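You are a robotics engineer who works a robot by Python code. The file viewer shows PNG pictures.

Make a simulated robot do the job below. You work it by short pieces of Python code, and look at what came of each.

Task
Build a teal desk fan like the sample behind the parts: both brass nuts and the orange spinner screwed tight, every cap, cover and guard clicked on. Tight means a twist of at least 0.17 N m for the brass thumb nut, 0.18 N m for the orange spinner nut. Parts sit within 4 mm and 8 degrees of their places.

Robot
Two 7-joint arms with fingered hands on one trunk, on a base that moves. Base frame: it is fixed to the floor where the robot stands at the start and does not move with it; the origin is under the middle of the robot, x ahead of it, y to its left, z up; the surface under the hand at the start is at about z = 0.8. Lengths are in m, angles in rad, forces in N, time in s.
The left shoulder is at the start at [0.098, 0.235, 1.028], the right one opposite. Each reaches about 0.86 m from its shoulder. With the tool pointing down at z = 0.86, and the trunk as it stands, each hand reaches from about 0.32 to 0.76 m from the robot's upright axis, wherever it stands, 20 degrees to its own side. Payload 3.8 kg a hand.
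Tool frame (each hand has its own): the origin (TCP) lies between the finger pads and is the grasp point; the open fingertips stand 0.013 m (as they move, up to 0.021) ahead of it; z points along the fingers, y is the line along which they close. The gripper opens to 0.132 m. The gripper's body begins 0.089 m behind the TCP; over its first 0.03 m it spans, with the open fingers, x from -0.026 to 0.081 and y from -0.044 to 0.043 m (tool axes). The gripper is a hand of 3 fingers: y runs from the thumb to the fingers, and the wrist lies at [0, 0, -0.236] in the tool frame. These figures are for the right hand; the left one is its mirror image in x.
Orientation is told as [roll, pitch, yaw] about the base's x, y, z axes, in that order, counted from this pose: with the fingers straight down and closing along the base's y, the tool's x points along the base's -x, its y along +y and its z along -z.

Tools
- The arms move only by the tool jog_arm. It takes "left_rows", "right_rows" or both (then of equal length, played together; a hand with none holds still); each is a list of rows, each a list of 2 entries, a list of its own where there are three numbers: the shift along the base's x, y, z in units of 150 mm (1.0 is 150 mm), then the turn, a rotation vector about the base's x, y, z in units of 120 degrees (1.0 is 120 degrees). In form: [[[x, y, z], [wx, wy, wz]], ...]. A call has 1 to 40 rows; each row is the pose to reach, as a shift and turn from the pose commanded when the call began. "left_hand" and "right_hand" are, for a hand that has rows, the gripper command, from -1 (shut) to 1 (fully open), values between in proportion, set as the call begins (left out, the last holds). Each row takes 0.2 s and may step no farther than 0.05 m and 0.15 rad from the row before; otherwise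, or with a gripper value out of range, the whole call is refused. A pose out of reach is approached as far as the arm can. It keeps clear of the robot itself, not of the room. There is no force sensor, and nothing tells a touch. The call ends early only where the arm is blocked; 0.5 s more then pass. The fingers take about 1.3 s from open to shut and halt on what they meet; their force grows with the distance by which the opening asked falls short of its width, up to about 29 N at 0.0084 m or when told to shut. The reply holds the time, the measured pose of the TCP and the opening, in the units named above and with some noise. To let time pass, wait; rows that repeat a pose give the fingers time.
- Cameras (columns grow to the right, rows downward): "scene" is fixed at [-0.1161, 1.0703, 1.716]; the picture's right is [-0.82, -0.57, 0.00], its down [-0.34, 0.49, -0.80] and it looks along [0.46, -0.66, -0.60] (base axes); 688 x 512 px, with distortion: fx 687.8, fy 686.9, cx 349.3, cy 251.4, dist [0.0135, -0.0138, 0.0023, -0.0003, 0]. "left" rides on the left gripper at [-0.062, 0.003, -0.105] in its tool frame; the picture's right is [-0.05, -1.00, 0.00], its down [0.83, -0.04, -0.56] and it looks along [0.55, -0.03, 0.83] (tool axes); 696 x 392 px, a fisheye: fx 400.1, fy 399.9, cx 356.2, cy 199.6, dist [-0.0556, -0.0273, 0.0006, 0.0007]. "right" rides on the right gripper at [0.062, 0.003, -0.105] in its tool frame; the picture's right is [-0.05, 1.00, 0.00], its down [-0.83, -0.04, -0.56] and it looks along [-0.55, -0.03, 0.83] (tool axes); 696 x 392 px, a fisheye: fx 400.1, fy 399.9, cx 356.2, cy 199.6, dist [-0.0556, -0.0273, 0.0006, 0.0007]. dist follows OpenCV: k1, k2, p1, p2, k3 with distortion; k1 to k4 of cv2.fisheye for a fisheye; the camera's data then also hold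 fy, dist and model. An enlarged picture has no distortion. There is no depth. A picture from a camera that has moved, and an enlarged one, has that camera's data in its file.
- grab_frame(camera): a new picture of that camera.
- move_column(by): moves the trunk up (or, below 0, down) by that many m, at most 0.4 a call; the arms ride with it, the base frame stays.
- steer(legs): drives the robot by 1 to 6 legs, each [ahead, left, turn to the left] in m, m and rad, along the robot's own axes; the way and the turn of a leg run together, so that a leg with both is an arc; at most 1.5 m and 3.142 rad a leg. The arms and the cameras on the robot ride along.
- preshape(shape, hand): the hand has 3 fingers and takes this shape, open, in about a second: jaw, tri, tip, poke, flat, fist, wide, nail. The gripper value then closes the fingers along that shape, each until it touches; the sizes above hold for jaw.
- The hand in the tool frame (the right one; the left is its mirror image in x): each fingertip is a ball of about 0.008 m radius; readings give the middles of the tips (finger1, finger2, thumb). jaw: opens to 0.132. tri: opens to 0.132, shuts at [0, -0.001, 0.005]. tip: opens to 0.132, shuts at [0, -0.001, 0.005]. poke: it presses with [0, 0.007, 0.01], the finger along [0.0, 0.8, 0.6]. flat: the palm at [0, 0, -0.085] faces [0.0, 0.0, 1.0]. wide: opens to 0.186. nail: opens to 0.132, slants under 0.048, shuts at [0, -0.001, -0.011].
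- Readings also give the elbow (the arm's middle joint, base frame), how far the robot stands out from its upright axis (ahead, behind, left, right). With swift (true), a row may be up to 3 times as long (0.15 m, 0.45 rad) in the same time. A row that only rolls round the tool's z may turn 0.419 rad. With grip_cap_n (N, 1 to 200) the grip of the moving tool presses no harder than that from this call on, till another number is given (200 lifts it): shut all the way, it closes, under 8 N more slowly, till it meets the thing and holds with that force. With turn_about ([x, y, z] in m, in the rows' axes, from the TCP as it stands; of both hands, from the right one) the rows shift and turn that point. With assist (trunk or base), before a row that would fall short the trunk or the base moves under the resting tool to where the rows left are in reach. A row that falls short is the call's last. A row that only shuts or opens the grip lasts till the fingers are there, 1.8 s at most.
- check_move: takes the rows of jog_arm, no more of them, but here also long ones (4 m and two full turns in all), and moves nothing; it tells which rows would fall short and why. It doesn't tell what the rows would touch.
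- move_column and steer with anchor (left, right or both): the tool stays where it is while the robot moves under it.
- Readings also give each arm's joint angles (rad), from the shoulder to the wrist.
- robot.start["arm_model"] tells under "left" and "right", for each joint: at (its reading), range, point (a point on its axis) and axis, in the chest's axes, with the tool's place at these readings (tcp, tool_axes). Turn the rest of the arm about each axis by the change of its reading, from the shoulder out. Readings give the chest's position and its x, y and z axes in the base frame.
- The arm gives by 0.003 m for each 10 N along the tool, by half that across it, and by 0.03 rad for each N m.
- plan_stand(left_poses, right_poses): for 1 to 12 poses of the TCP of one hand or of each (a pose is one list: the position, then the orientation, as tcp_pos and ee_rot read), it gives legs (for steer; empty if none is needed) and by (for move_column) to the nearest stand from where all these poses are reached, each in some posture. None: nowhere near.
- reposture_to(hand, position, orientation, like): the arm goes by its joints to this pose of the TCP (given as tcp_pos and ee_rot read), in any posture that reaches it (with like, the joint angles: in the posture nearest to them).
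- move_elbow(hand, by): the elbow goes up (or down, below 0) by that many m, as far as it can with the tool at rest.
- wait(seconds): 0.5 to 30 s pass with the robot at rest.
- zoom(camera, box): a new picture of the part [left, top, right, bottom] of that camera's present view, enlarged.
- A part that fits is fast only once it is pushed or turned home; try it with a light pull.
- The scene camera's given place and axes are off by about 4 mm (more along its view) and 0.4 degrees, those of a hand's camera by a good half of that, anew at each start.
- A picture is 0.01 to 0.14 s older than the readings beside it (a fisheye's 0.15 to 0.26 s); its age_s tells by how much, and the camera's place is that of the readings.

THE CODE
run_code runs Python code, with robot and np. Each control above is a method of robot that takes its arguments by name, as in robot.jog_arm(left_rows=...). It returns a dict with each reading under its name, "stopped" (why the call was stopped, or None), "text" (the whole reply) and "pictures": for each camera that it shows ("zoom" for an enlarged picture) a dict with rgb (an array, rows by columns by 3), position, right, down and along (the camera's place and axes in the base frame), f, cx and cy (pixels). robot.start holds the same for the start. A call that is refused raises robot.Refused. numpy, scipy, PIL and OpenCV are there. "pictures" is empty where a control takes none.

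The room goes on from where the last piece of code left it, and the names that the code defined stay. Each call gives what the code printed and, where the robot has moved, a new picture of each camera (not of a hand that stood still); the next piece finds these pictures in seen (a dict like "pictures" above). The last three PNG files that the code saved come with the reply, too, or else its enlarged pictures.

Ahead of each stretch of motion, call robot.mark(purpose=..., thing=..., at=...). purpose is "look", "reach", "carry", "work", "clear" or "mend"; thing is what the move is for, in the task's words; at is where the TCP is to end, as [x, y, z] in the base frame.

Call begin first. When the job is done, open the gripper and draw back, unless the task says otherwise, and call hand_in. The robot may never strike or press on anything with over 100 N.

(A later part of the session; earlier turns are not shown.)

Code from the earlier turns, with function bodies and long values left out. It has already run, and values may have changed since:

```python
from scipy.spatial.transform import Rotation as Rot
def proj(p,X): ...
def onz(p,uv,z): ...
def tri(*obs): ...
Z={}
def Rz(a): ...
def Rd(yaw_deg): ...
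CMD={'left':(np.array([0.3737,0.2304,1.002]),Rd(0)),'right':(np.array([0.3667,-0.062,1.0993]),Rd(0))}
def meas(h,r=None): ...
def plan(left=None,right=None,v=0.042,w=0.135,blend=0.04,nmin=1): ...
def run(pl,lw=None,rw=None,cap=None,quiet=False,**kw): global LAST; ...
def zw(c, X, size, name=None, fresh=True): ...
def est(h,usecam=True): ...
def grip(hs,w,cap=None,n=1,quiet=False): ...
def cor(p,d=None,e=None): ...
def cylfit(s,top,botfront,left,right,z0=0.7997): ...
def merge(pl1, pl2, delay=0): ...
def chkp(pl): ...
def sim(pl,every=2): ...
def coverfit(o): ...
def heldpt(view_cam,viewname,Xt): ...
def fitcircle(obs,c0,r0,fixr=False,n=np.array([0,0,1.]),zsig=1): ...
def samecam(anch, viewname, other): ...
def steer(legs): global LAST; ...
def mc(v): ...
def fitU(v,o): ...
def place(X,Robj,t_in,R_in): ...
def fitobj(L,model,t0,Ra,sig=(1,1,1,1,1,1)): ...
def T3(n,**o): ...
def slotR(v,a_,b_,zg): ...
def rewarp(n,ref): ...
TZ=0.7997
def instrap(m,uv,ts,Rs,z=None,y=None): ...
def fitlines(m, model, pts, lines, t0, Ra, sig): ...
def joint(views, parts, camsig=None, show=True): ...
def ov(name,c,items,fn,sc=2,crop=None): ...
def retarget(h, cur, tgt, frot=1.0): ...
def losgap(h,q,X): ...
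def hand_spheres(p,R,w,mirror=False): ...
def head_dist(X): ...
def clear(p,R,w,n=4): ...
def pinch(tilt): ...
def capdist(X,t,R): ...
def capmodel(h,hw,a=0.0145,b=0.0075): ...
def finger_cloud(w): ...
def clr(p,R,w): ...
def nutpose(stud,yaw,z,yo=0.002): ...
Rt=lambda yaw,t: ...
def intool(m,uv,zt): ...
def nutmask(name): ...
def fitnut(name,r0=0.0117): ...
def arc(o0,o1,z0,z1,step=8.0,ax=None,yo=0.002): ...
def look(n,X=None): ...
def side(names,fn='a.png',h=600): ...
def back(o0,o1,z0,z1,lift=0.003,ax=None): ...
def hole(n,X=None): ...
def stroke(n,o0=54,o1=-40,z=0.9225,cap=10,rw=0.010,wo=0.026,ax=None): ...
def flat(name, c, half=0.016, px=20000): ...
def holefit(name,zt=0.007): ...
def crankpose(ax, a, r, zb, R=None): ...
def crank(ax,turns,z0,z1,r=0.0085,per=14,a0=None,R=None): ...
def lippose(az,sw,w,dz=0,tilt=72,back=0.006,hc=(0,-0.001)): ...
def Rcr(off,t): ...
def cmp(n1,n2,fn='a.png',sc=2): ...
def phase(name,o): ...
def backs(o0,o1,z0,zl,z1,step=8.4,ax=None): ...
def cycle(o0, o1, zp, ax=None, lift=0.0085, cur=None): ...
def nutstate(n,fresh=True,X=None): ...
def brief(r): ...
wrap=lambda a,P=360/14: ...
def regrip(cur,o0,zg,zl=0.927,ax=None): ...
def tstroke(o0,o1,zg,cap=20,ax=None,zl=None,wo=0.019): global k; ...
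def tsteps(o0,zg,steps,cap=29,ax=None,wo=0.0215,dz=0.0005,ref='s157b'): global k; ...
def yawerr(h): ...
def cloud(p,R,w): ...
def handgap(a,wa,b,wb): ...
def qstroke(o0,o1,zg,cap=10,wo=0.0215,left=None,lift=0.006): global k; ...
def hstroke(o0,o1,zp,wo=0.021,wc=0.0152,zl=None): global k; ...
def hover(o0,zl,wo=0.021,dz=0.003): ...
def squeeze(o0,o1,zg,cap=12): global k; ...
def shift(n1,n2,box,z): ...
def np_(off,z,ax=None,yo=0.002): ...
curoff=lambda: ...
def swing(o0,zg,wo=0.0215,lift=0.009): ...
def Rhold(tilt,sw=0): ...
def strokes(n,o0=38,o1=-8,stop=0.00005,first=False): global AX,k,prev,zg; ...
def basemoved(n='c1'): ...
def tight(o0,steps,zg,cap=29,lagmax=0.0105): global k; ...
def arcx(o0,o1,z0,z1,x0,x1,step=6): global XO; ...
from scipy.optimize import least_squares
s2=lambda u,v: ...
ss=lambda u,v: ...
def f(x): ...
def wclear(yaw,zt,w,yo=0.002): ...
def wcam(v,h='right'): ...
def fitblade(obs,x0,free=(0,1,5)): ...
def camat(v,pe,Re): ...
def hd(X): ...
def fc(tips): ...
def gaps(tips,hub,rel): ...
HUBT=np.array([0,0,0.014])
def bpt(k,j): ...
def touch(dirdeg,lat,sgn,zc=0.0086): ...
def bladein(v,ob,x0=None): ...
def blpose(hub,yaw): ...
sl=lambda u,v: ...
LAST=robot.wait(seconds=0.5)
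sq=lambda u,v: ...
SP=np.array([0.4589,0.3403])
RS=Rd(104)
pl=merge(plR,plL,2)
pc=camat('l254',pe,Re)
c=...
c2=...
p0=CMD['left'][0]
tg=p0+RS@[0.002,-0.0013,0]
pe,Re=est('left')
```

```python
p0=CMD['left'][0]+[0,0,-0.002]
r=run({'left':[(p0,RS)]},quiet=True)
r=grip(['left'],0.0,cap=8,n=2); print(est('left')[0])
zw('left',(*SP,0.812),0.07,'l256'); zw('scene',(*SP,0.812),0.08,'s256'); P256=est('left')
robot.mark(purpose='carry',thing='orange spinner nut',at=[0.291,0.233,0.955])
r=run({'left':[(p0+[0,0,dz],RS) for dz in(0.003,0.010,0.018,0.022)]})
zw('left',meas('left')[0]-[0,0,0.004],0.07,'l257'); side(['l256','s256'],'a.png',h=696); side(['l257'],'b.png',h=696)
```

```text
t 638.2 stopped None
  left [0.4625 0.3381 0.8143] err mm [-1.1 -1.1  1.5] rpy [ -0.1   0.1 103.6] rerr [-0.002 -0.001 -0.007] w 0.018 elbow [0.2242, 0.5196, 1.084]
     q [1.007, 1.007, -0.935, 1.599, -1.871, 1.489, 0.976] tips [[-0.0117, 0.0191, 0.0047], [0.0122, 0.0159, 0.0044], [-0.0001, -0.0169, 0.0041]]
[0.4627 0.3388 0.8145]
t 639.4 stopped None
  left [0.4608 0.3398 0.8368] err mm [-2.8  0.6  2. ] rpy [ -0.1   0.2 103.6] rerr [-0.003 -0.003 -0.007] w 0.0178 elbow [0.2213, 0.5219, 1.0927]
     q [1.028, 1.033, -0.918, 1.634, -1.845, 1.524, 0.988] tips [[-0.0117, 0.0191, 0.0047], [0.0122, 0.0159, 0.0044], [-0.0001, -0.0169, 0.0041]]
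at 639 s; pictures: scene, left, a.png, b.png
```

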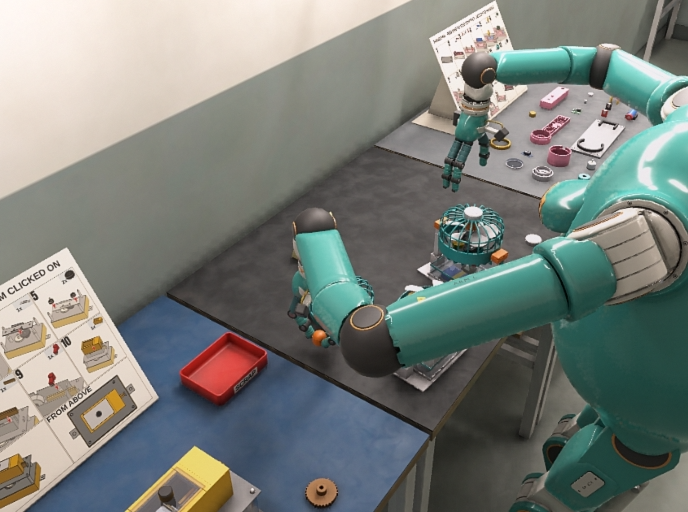

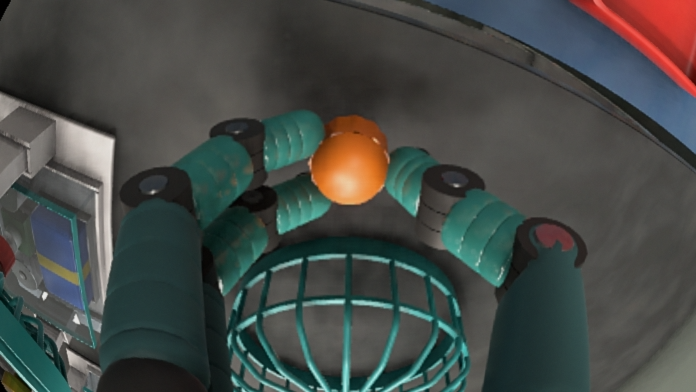

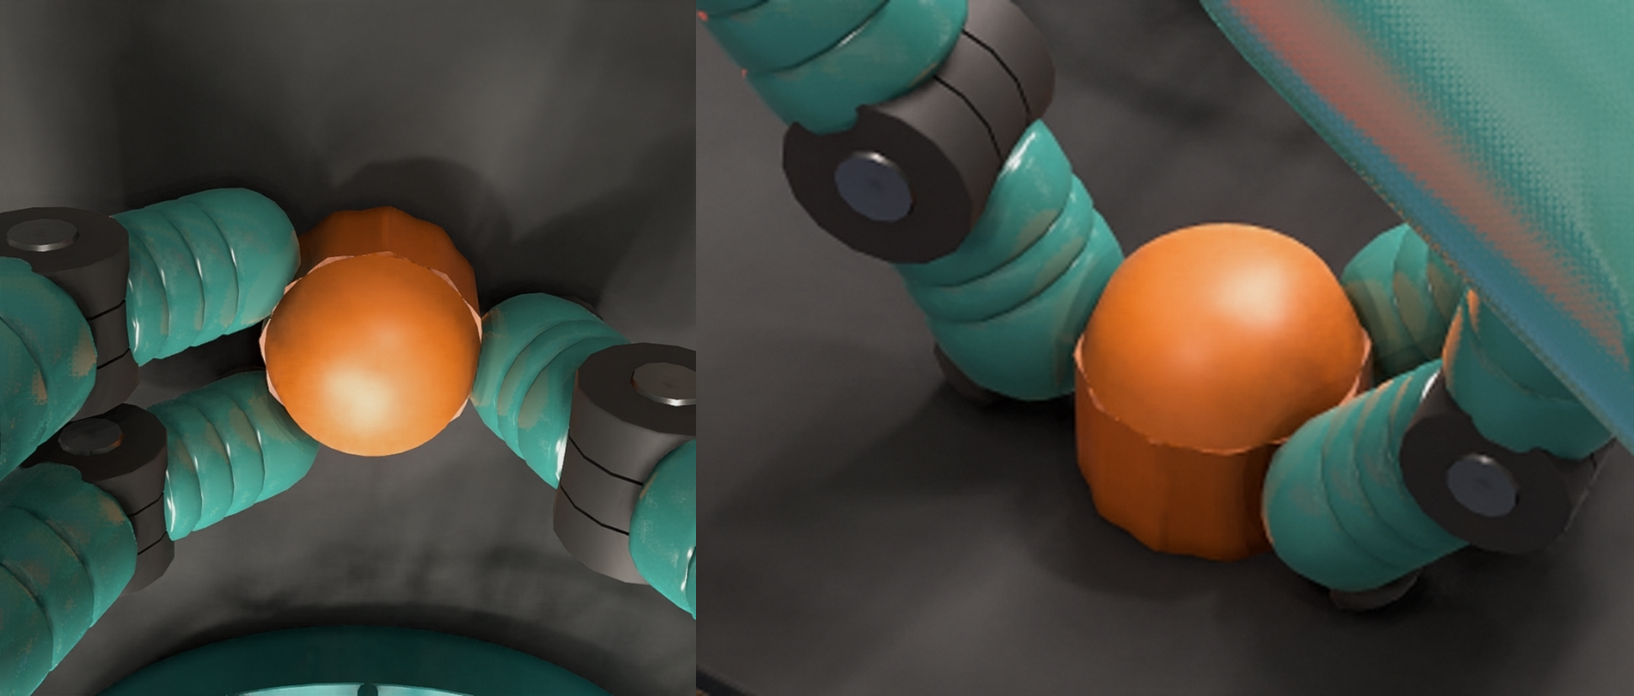

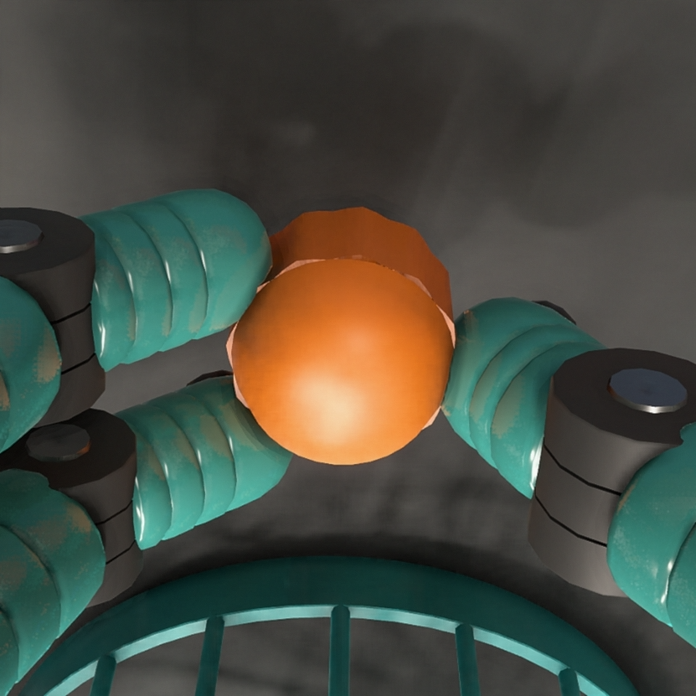

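```python
m=mc('l257')
t=fitcircle([(m,[(225,344),(243,296),(291,260),(353,256),(411,277),(449,311),(456,338),(441,408),(235,395)])],np.array([0,0.002,0.0024]),0.013,zsig=1e-6)
b=fitcircle([(m,[(270,238),(304,212),(362,207),(417,230),(450,275)])],np.array([0,0.002,0.0149]),t[3],fixr=True,zsig=1e-6)
print(t,b)
SH2,res=tri((cor(Z['r253'],e=np.zeros(6)),sl(441,395)),(cor(Z['l253'],e=np.zeros(6)),sl(1359-930,692))); print(SH2,res, onz(cor(Z['r253'],e=np.zeros(6)),sl(441,395),0.9452))
print(LAST["left joints allow a turn about the tool's z of"] if "left joints allow a turn about the tool's z of" in LAST else [k for k in LAST]); print([j['range'] for j in robot.start['arm_model']['left']['joints']] if 'joints' in robot.start['arm_model']['left'] else robot.start['arm_model']['left'].keys())
for yw in (150,175):
    pl=plan(left=[((0.44,0.335,0.93),Rd(104+(yw-104)*0.3)),((0.36,0.28,0.995),Rd(104+(yw-104)*0.7)),((0.296,0.236,0.985),Rd(yw)),((0.291,0.232,0.967),Rd(yw))],blend=0.04,v=0.035); sim(pl,4); chkp(pl)
```

```text
circle [-0.0011  0.0025  0.0024  0.0131] base mm [-273.8 -245.6    2.4] res [0, 1, 2, -3, -3, 3, 0, 0, -1]
circle [-0.0014  0.0019  0.0149  0.0131] base mm [-274.1 -246.2   14.9] res [-2, 2, 0, 0, 0]
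[-0.0011  0.0025  0.0024  0.0131] [-0.0014  0.0019  0.0149  0.0131]
[0.2926 0.2314 0.9445] [0.0005 0.0005] [0.2917 0.2313 0.9452]
[4.014, -2.269]
dict_keys(['at', 'range', 'point', 'axis', 'slides', 'tcp', 'tool_axes'])
0  l [0.462 0.339 0.843] el [0.23 0.52 1.1 ] e0 gap 0.48
4  l [0.412 0.316 0.953] el [0.22 0.54 1.14] e0 gap 0.48
8  l [0.31  0.246 0.986] el [0.24 0.53 1.15] e0 gap 0.41
10  l [0.291 0.232 0.967] el [0.24 0.52 1.13] e0 gap 0.40
{'left': [1.16, 1.06, -0.79, 2.37, -1.58, 1.81, 2.55]}
11 rows: every row is in reach
left fingertips at the last pose, as now bent (base frame): [[0.27, 0.222, 0.964], [0.292, 0.213, 0.963], [0.298, 0.247, 0.964]]
0  l [0.461 0.339 0.843] el [0.23 0.52 1.1 ] e0 gap 0.48
4  l [0.414 0.317 0.951] el [0.22 0.54 1.14] e0 gap 0.48
8  l [0.325 0.256 0.99 ] el [0.23 0.53 1.15] e0 gap 0.42
11  l [0.291 0.232 0.967] el [0.24 0.52 1.13] e0 gap 0.40
{'left': [1.16, 1.05, -0.78, 2.36, -1.58, 1.82, 2.98]}
12 rows: every row is in reach
left fingertips at the last pose, as now bent (base frame): [[0.276, 0.215, 0.964], [0.3, 0.216, 0.963], [0.291, 0.25, 0.964]]
at 639 s; pictures: scene
```

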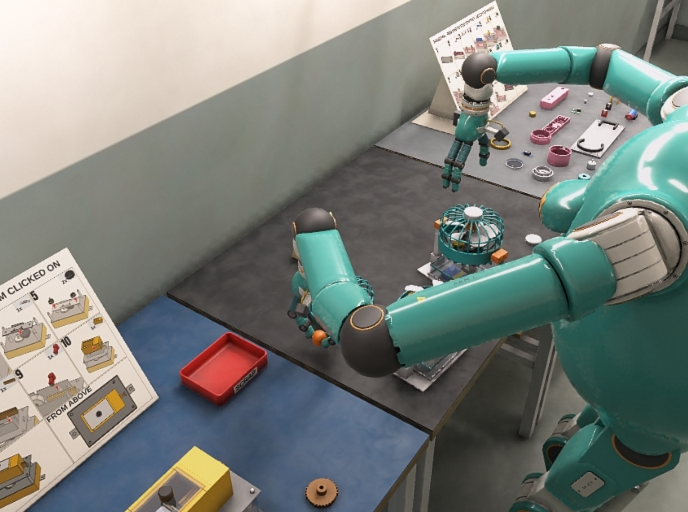

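```python
print(robot.start['arm_model']['left']['range'])
SH=np.array([0.2922,0.2313,0.945])
SB=np.array([-0.0014,0.002,0.0149])   # spinner's bottom centre in the left tool frame
def sppose(yaw,zb,ax=None,sb=None):
    R=Rd(yaw); ax=SH[:2] if ax is None else ax; return np.r_[ax,zb]-R@(SB if sb is None else sb),R
pl=plan(left=[((0.44,0.335,0.93),Rd(122)),((0.36,0.28,0.995),Rd(150)),sppose(168,0.97),sppose(168,0.952)],blend=0.04,v=0.035)
p2={'left':pl['left']+[sppose(y,0.937) for y in range(168,-170,-14)]}
sim(p2,4); chkp(p2)
```

```text
[[-1.15192, 2.96706], [-0.40143, 2.56563], [-2.56563, 2.56563], [0.03491, 2.51327], [-2.86234, 2.86234], [-2.00713, 2.00713], [-3.00197, 3.00197]]
0  l [0.462 0.339 0.843] el [0.23 0.52 1.1 ] e0 gap 0.48
4  l [0.418 0.32  0.948] el [0.22 0.54 1.14] e0 gap 0.48
8  l [0.329 0.258 0.99 ] el [0.23 0.53 1.15] e0 gap 0.42
12  l [0.294 0.233 0.952] el [0.24 0.52 1.12] e0 gap 0.40
16  l [0.295 0.231 0.952] el [0.24 0.52 1.13] e0 gap 0.40
20  l [0.293 0.229 0.952] el [0.24 0.52 1.13] e0 gap 0.40
24  l [0.291 0.229 0.952] el [0.24 0.52 1.14] e0 gap 0.39
28  l [0.29  0.231 0.952] el [0.24 0.52 1.14] e0 gap 0.34
32  l [0.291 0.233 0.952] el [0.24 0.52 1.14] e0 gap 0.34
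36  l [0.292 0.232 0.952] el [0.24 0.53 1.2 ] e3 gap 0.40
{'left': [1.4, 1.18, -1.15, 2.37, -1.57, 1.54, -3.0]}
37 rows: left hand would fall short: row 31, 32, 33, 34, 35, 36, 37 (row 31: joint 3, 7 at its end (1 is at the shoulder); short by 0.001 m and 1.484 rad; another posture of the arm reaches the last pose; with assist the robot looks for a place from which the rows are in reach)
left fingertips at the last pose, as now bent (base frame): [[0.284, 0.213, 0.948], [0.307, 0.221, 0.948], [0.289, 0.251, 0.949]]
at 639 s; pictures: scene
```

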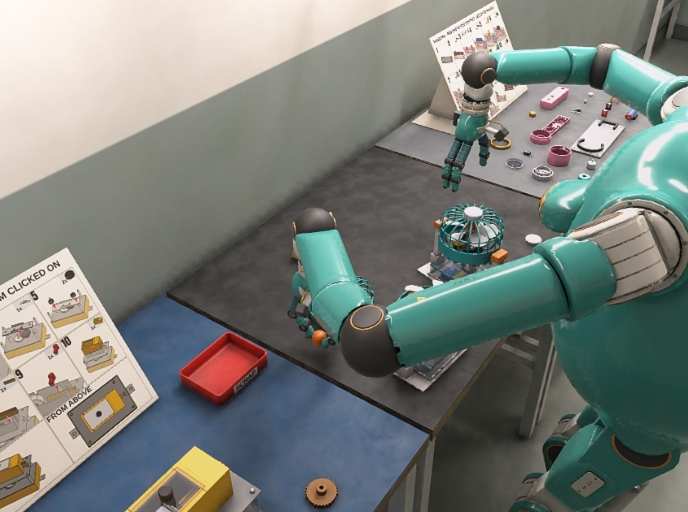

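```python
for y0,st in((168,12),(160,12),(150,12),(150,20),(130,12)):
    ps=[((0.44,0.335,0.93),Rd(115)),((0.36,0.28,0.995),Rd(130)),sppose(y0,0.952)]; ps=[(np.array(a),b) for a,b in ps]
    ys=list(range(y0,-175,-st)); p2={'left':ps+[sppose(y,0.937) for y in ys]}
    print(y0,st,{i+4:y for i,y in enumerate(ys) if i%4==0}); chkp(p2)
```

```text
168 12 {4: 168, 8: 120, 12: 72, 16: 24, 20: -24, 24: -72, 28: -120, 32: -168}
32 rows: left hand would fall short: row 25, 26, 27, 28, 29, 30, 31, 32 (row 25: joint 3, 7 at its end (1 is at the shoulder); short by 0.002 m and 1.466 rad; another posture of the arm reaches the last pose; with assist the robot looks for a place from which the rows are in reach)
left fingertips at the last pose, as now bent (base frame): [[0.284, 0.213, 0.948], [0.307, 0.221, 0.948], [0.289, 0.251, 0.949]]
160 12 {4: 160, 8: 112, 12: 64, 16: 16, 20: -32, 24: -80, 28: -128}
31 rows: left hand would fall short: row 24, 25, 26, 27, 28, 29, 30, 31 (row 24: joint 3, 7 at its end (1 is at the shoulder); short by 0.002 m and 1.536 rad; another posture of the arm reaches the last pose; with assist the robot looks for a place from which the rows are in reach)
left fingertips at the last pose, as now bent (base frame): [[0.286, 0.213, 0.948], [0.308, 0.222, 0.948], [0.287, 0.251, 0.949]]
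150 12 {4: 150, 8: 102, 12: 54, 16: 6, 20: -42, 24: -90, 28: -138}
31 rows: left hand would fall short: row 23, 24, 25, 26, 27, 28, 29, 30 (row 23: joint 3, 7 at its end (1 is at the shoulder); short by 0.001 m and 1.588 rad; another posture of the arm reaches the last pose; with assist the robot looks for a place from which the rows are in reach)
left fingertips at the last pose, as now bent (base frame): [[0.282, 0.214, 0.948], [0.306, 0.219, 0.948], [0.291, 0.251, 0.949]]
150 20 {4: 150, 8: 70, 12: -10, 16: -90, 20: -170}
20 rows: left hand would fall short: row 16, 17, 18, 19, 20 (row 16: joint 3, 7 at its end (1 is at the shoulder); short by 0.003 m and 1.344 rad; another posture of the arm reaches the last pose; with assist the robot looks for a place from which the rows are in reach)
left fingertips at the last pose, as now bent (base frame): [[0.284, 0.213, 0.948], [0.307, 0.221, 0.948], [0.289, 0.251, 0.949]]
130 12 {4: 130, 8: 82, 12: 34, 16: -14, 20: -62, 24: -110, 28: -158}
29 rows: left hand would fall short: row 22, 23, 24, 25, 26, 27, 28, 29 (row 22: joint 3, 7 at its end (1 is at the shoulder); short by 0.002 m and 1.431 rad; another posture of the arm reaches the last pose; with assist the robot looks for a place from which the rows are in reach)
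left fingertips at the last pose, as now bent (base frame): [[0.284, 0.213, 0.948], [0.307, 0.221, 0.948], [0.289, 0.251, 0.949]]
at 639 s; pictures: scene
```

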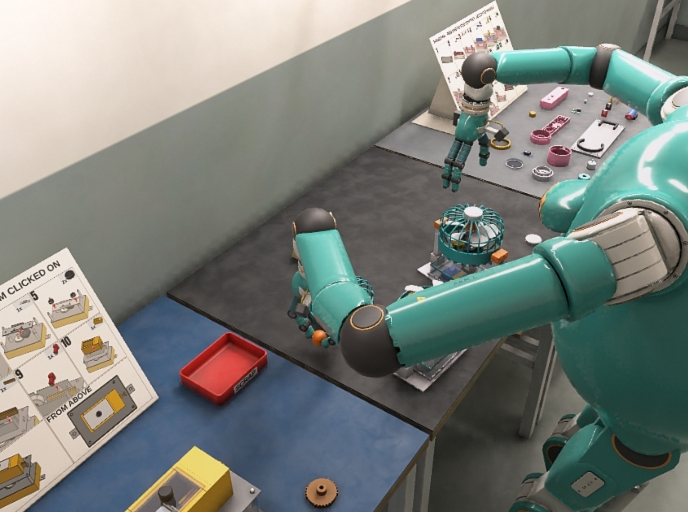

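```python
hv=sppose(165,0.951); hv=(hv[0]+[0.0015,0,-0.0015],hv[1])
pl=plan(left=[((0.445,0.335,0.93),Rd(122)),((0.37,0.285,0.995),Rd(150)),(hv[0]+[0.006,0.004,0.018],hv[1]),hv],blend=0.04,v=0.033)
pl['left']+=[hv,hv]
r=run(pl)
pe,Re=est('left'); zw('left',(*SH[:2],0.935),0.15,'l258'); zw('scene',(*SH[:2],0.94),0.10,'s258'); side(['l258'],'a.png',h=1392); side(['s258'],'b.png',h=1020)
```

```text
t 642.4 stopped None
  left [0.2946 0.2339 0.9678] err mm [-1.   1.   3.4] rpy [  0.3  -0.2 164.9] rerr [-0.004  0.005 -0.002] w 0.0178 elbow [0.2389, 0.5235, 1.1662]
     q [1.26, 1.127, -0.915, 2.353, -1.545, 1.702, 2.784] tips [[-0.0122, 0.0172, 0.0052], [0.0118, 0.015, 0.0045], [-0.0001, -0.0169, 0.0041]]
at 642 s; pictures: scene, left, a.png, b.png
```

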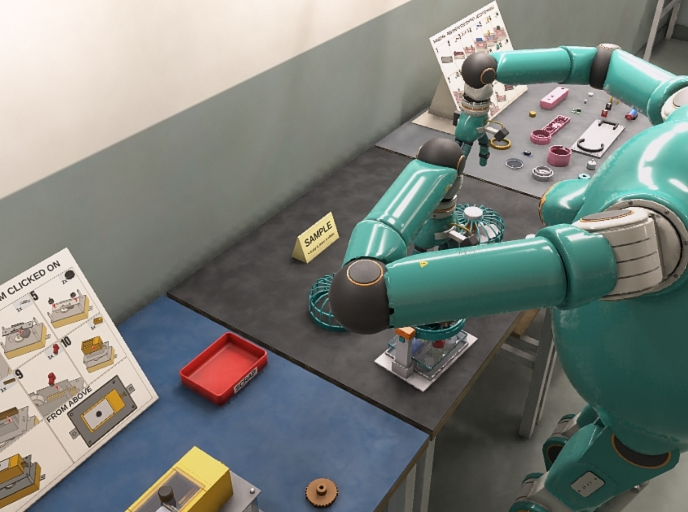

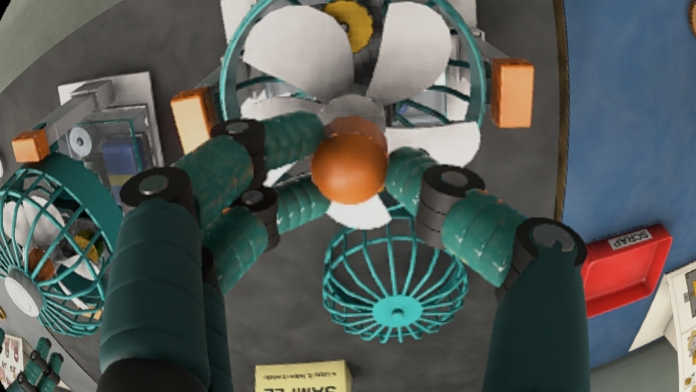

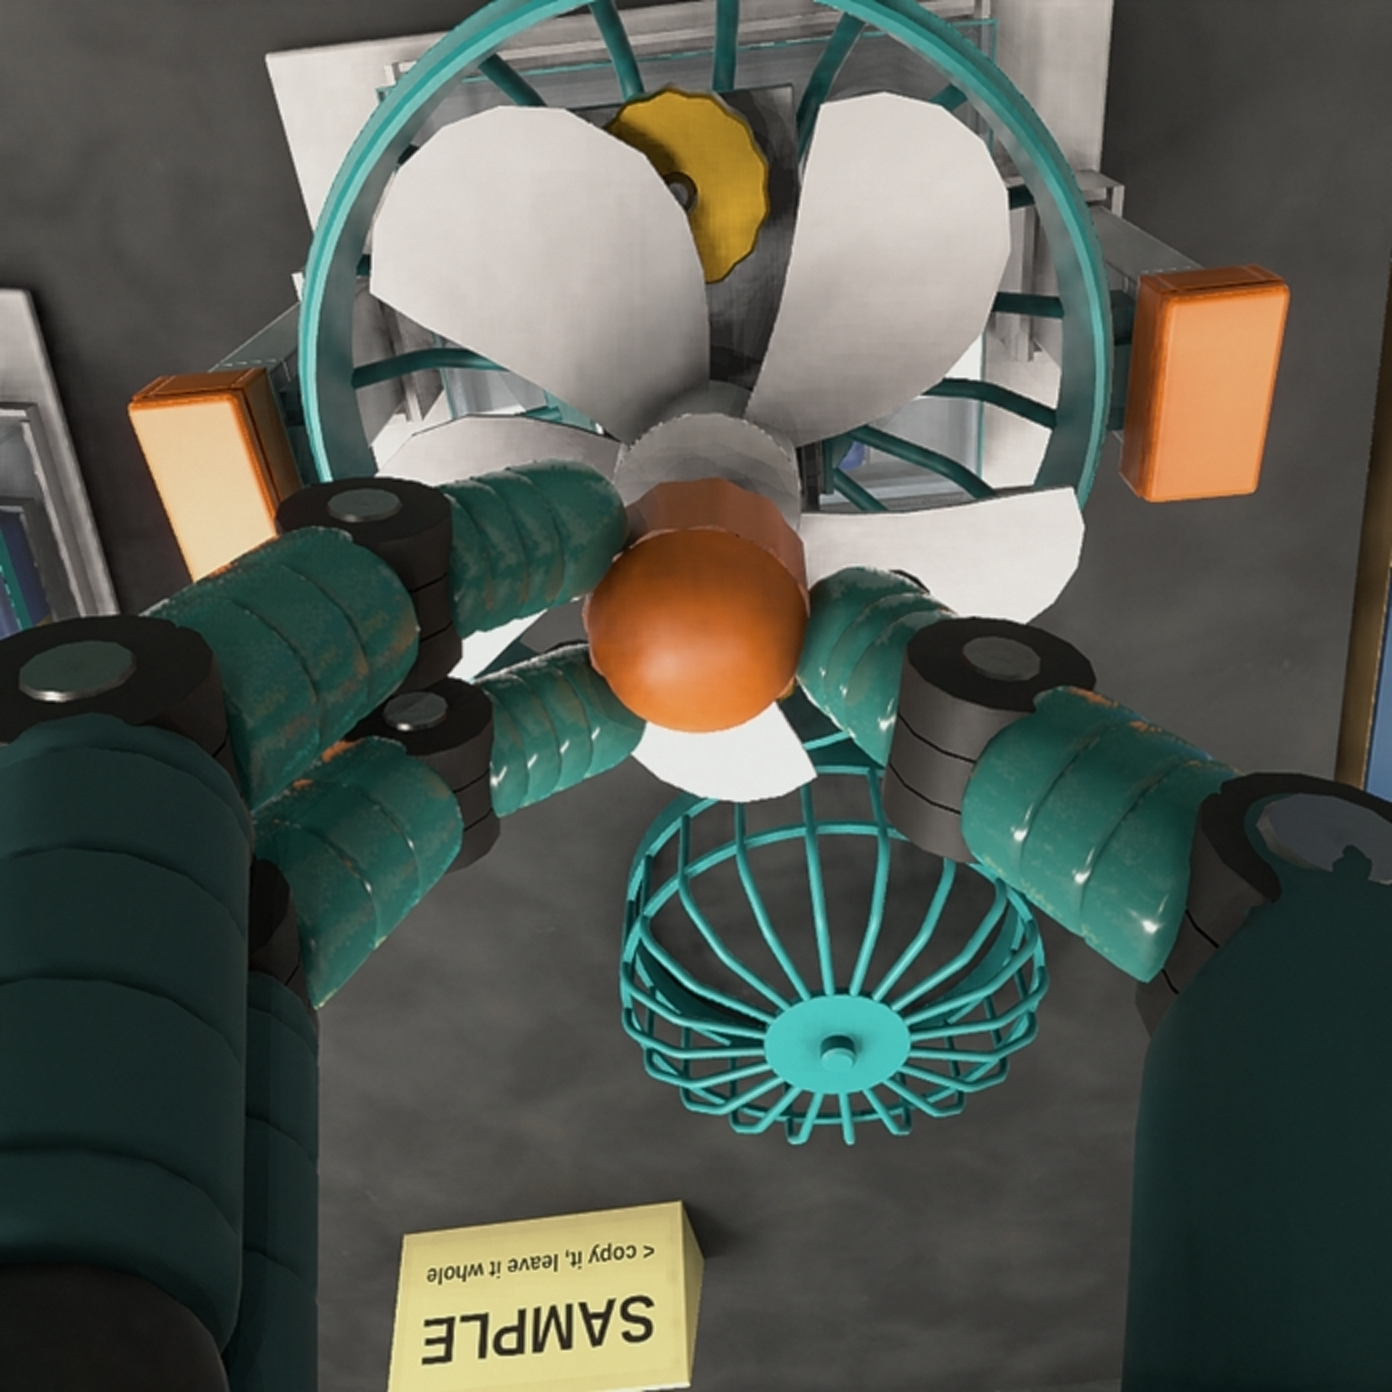

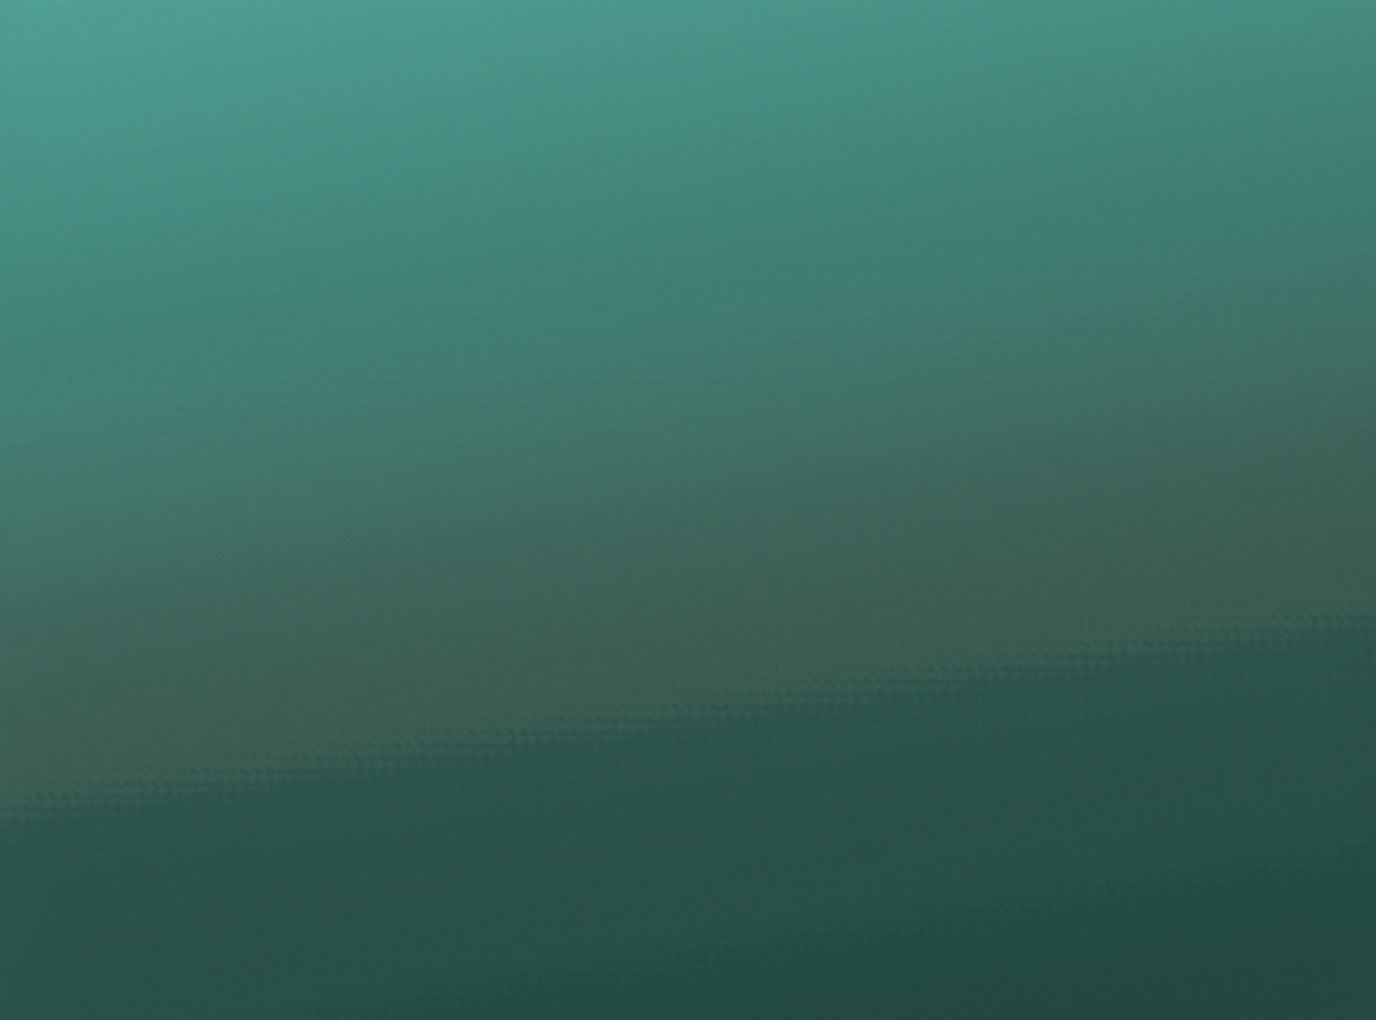

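```python
pc=camat('l258',pe,Re); PL258=(pe,Re)
ob=[(bpt(2,0),(822,103)),(bpt(3,0),(369,290)),(bpt(1,0),(1074,488)),(bpt(0,0),(817,772))]
X=fitblade([(pc,P,s2(*uv)) for P,uv in ob],[0.292,0.231,0.920,0,0,np.radians(9)],(0,1,2,5))
for k in (1,2,3): print(np.round(proj(pc,[X[:3]+Rz(X[5])@bpt(k,j) for j in range(9)])*2).tolist())
zw('left',(*SH[:2],0.945),0.055,'l258c'); side(['l258c'],'a.png',h=1392)
```

```text
[0.2919 0.2322 0.9189] [0.  0.  8.5] res [ 0.1 -0.2  0.6 -0.  -0.6 -1.  -0.2  1.4]
[[1072.0, 486.0], [1085.0, 524.0], [1077.0, 566.0], [1052.0, 601.0], [1015.0, 629.0], [970.0, 644.0], [901.0, 648.0], [851.0, 632.0], [813.0, 605.0]]
[[822.0, 102.0], [884.0, 88.0], [942.0, 104.0], [984.0, 140.0], [1008.0, 191.0], [1011.0, 249.0], [983.0, 330.0], [940.0, 380.0], [890.0, 412.0]]
[[370.0, 289.0], [372.0, 224.0], [399.0, 165.0], [444.0, 124.0], [502.0, 102.0], [565.0, 106.0], [644.0, 151.0], [685.0, 211.0], [703.0, 274.0]]
at 642 s; pictures: a.png
```

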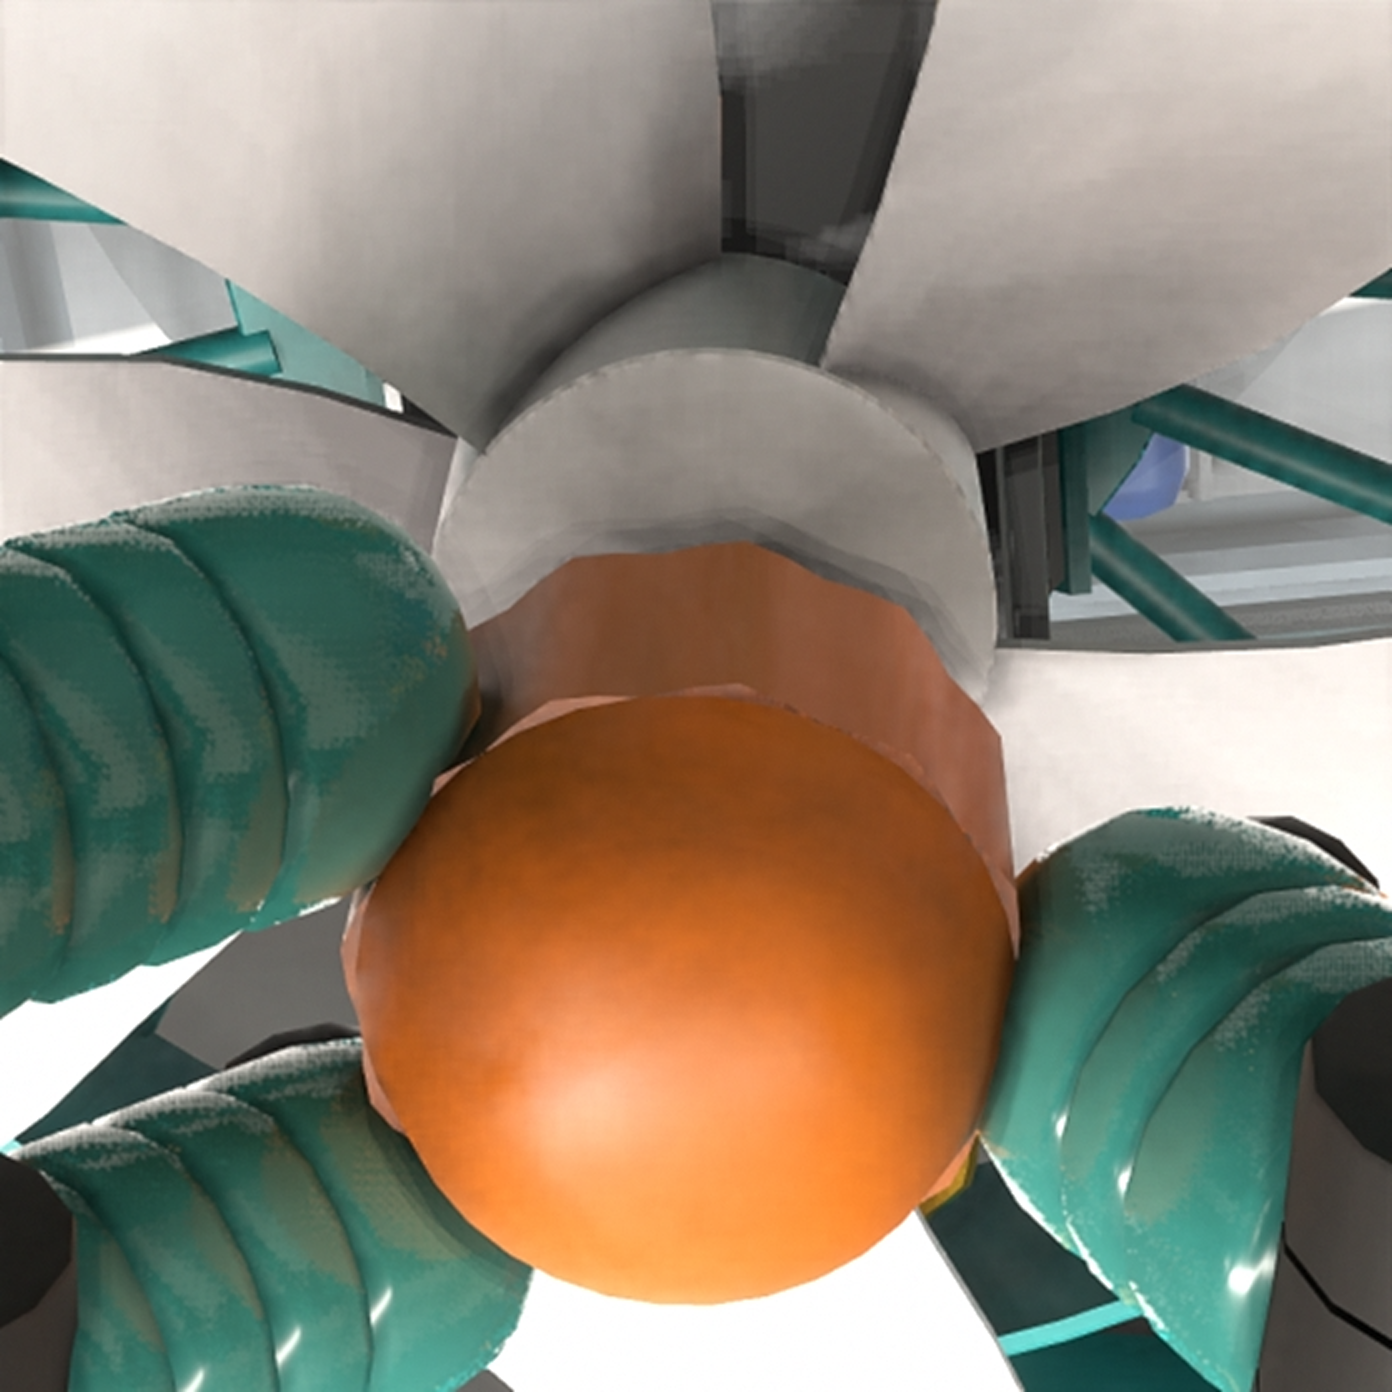

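```python
m=mc('l258c')
def fitsp(m,top,bot,N=12,x0=None,free=range(7),H=0.0125):
    x0=np.array([-0.0014,0.002,0.0149,0,0,0,0.013] if x0 is None else x0,float); free=list(free)
    def f(y):
        x=x0.copy(); x[free]=y; R=Rot.from_rotvec([x[3],x[4],0]).as_matrix(); out=[]
        for d,z in((top,-H),(bot,0)):
            for k,uv in d.items():
                a=np.pi+x[5]+k*2*np.pi/N; out+=list(proj(m,x[:3]+R@[x[6]*np.cos(a),x[6]*np.sin(a),z])[0]-s2(*uv))
        return np.array(out)
    s=least_squares(f,x0[free],x_scale=0.001); x=x0.copy(); x[free]=s.x; print(N,np.round(x[:3]*1000,2),np.round(np.degrees(x[3:6]),1),round(x[6]*1000,2),'res',np.round(s.fun).astype(int)); return x
top={0:(738,683),-1:(545,702),1:(921,757),-3:(341,962),-4:(371,1103),4:(965,1178)}; bot={0:(750,542),-1:(575,558),1:(905,607),2:(1001,737)}
for N in(11,12,13): xs=fitsp(m,top,bot,N,free=(0,1,3,4,5,6))
hp=[s2(*u) for u in[(436,545),(455,490),(483,455),(560,385),(640,353),(710,348),(790,358),(880,402),(945,468),(985,545),(996,620),(988,690)]]
h=fitcircle([(m,hp)],np.array([0,0,0.034]),0.013,fixr=True)
h=fitcircle([(m,hp)],np.array([0,0,0.035]),0.013,zsig=1e-6)
print('blade top by corners',Re.T@(X[:3]+HUBT-pe),'shaft tip by right cam',Re.T@(SH-pe))
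```

```text
11 [-2.56  1.97 14.9 ] [ 1.2 -3.3  5.4] 12.87 res [  1  -4  -3  -2   1  -2   5   5  22  11 -30   7  -1  -8  -6  -5   6  -3   4   2]
12 [-1.36  2.   14.9 ] [ 0.7 -2.1  4.9] 13.33 res [ 1  1  2  1 -2 -2  0 -3  2  2 -3  2 -2 -1 -3  1  1  0  3 -1]
13 [-0.3   2.02 14.9 ] [ 0.4 -1.5  4.6] 13.78 res [  1   6   6   5  -6   0  -2 -11 -13  -7  18  -5  -3   6   0   6  -3   3   1  -4]
circle [-0.0027  0.0018  0.0338  0.013 ] base mm [-275.3 -246.4   33.8] res [-1, 1, -1, 1, 1, 0, 0, 0, -1, 0, 0, 1]
circle [-0.0022  0.0018  0.035   0.0131] base mm [-274.8 -246.3   35. ] res [-1, 1, -1, 1, 1, 0, 0, 0, -1, 0, 0, 1]
blade top by corners [-0.0024  0.0017  0.035 ] shaft tip by right cam [-0.0019  0.0026  0.023 ]
at 642 s; pictures: none, as the robot has not moved
```

```python
p0,Rh=CMD['left']; tg=p0+Rh@[-0.0005,0,0]+[0,0,-0.0128]
r=run({'left':[(p0+(tg-p0)*np.array([a,a,s]),Rh) for a,s in((1,0.3),(1,0.6),(1,0.82),(1,1),(1,1),(1,1))]})
pe,Re=est('left'); print(pe); zw('left',(*SH[:2],0.935),0.15,'l259'); zw('left',(*SH[:2],0.94),0.055,'l259c'); side(['l259c'],'a.png',h=1392); side(['l259'],'b.png',h=1392)
```

```text
t 643.8 stopped None
  left [0.2927 0.234  0.9545] err mm [-2.4  1.   2.9] rpy [  0.3  -0.2 164.8] rerr [-0.004  0.005 -0.003] w 0.0178 elbow [0.2383, 0.5257, 1.1552]
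     q [1.232, 1.122, -0.934, 2.363, -1.585, 1.688, 2.786] tips [[-0.0122, 0.0172, 0.0052], [0.0118, 0.015, 0.0045], [-0.0001, -0.0169, 0.0041]]
[0.2926 0.2336 0.9542]
at 644 s; pictures: scene, left, a.png, b.png
```

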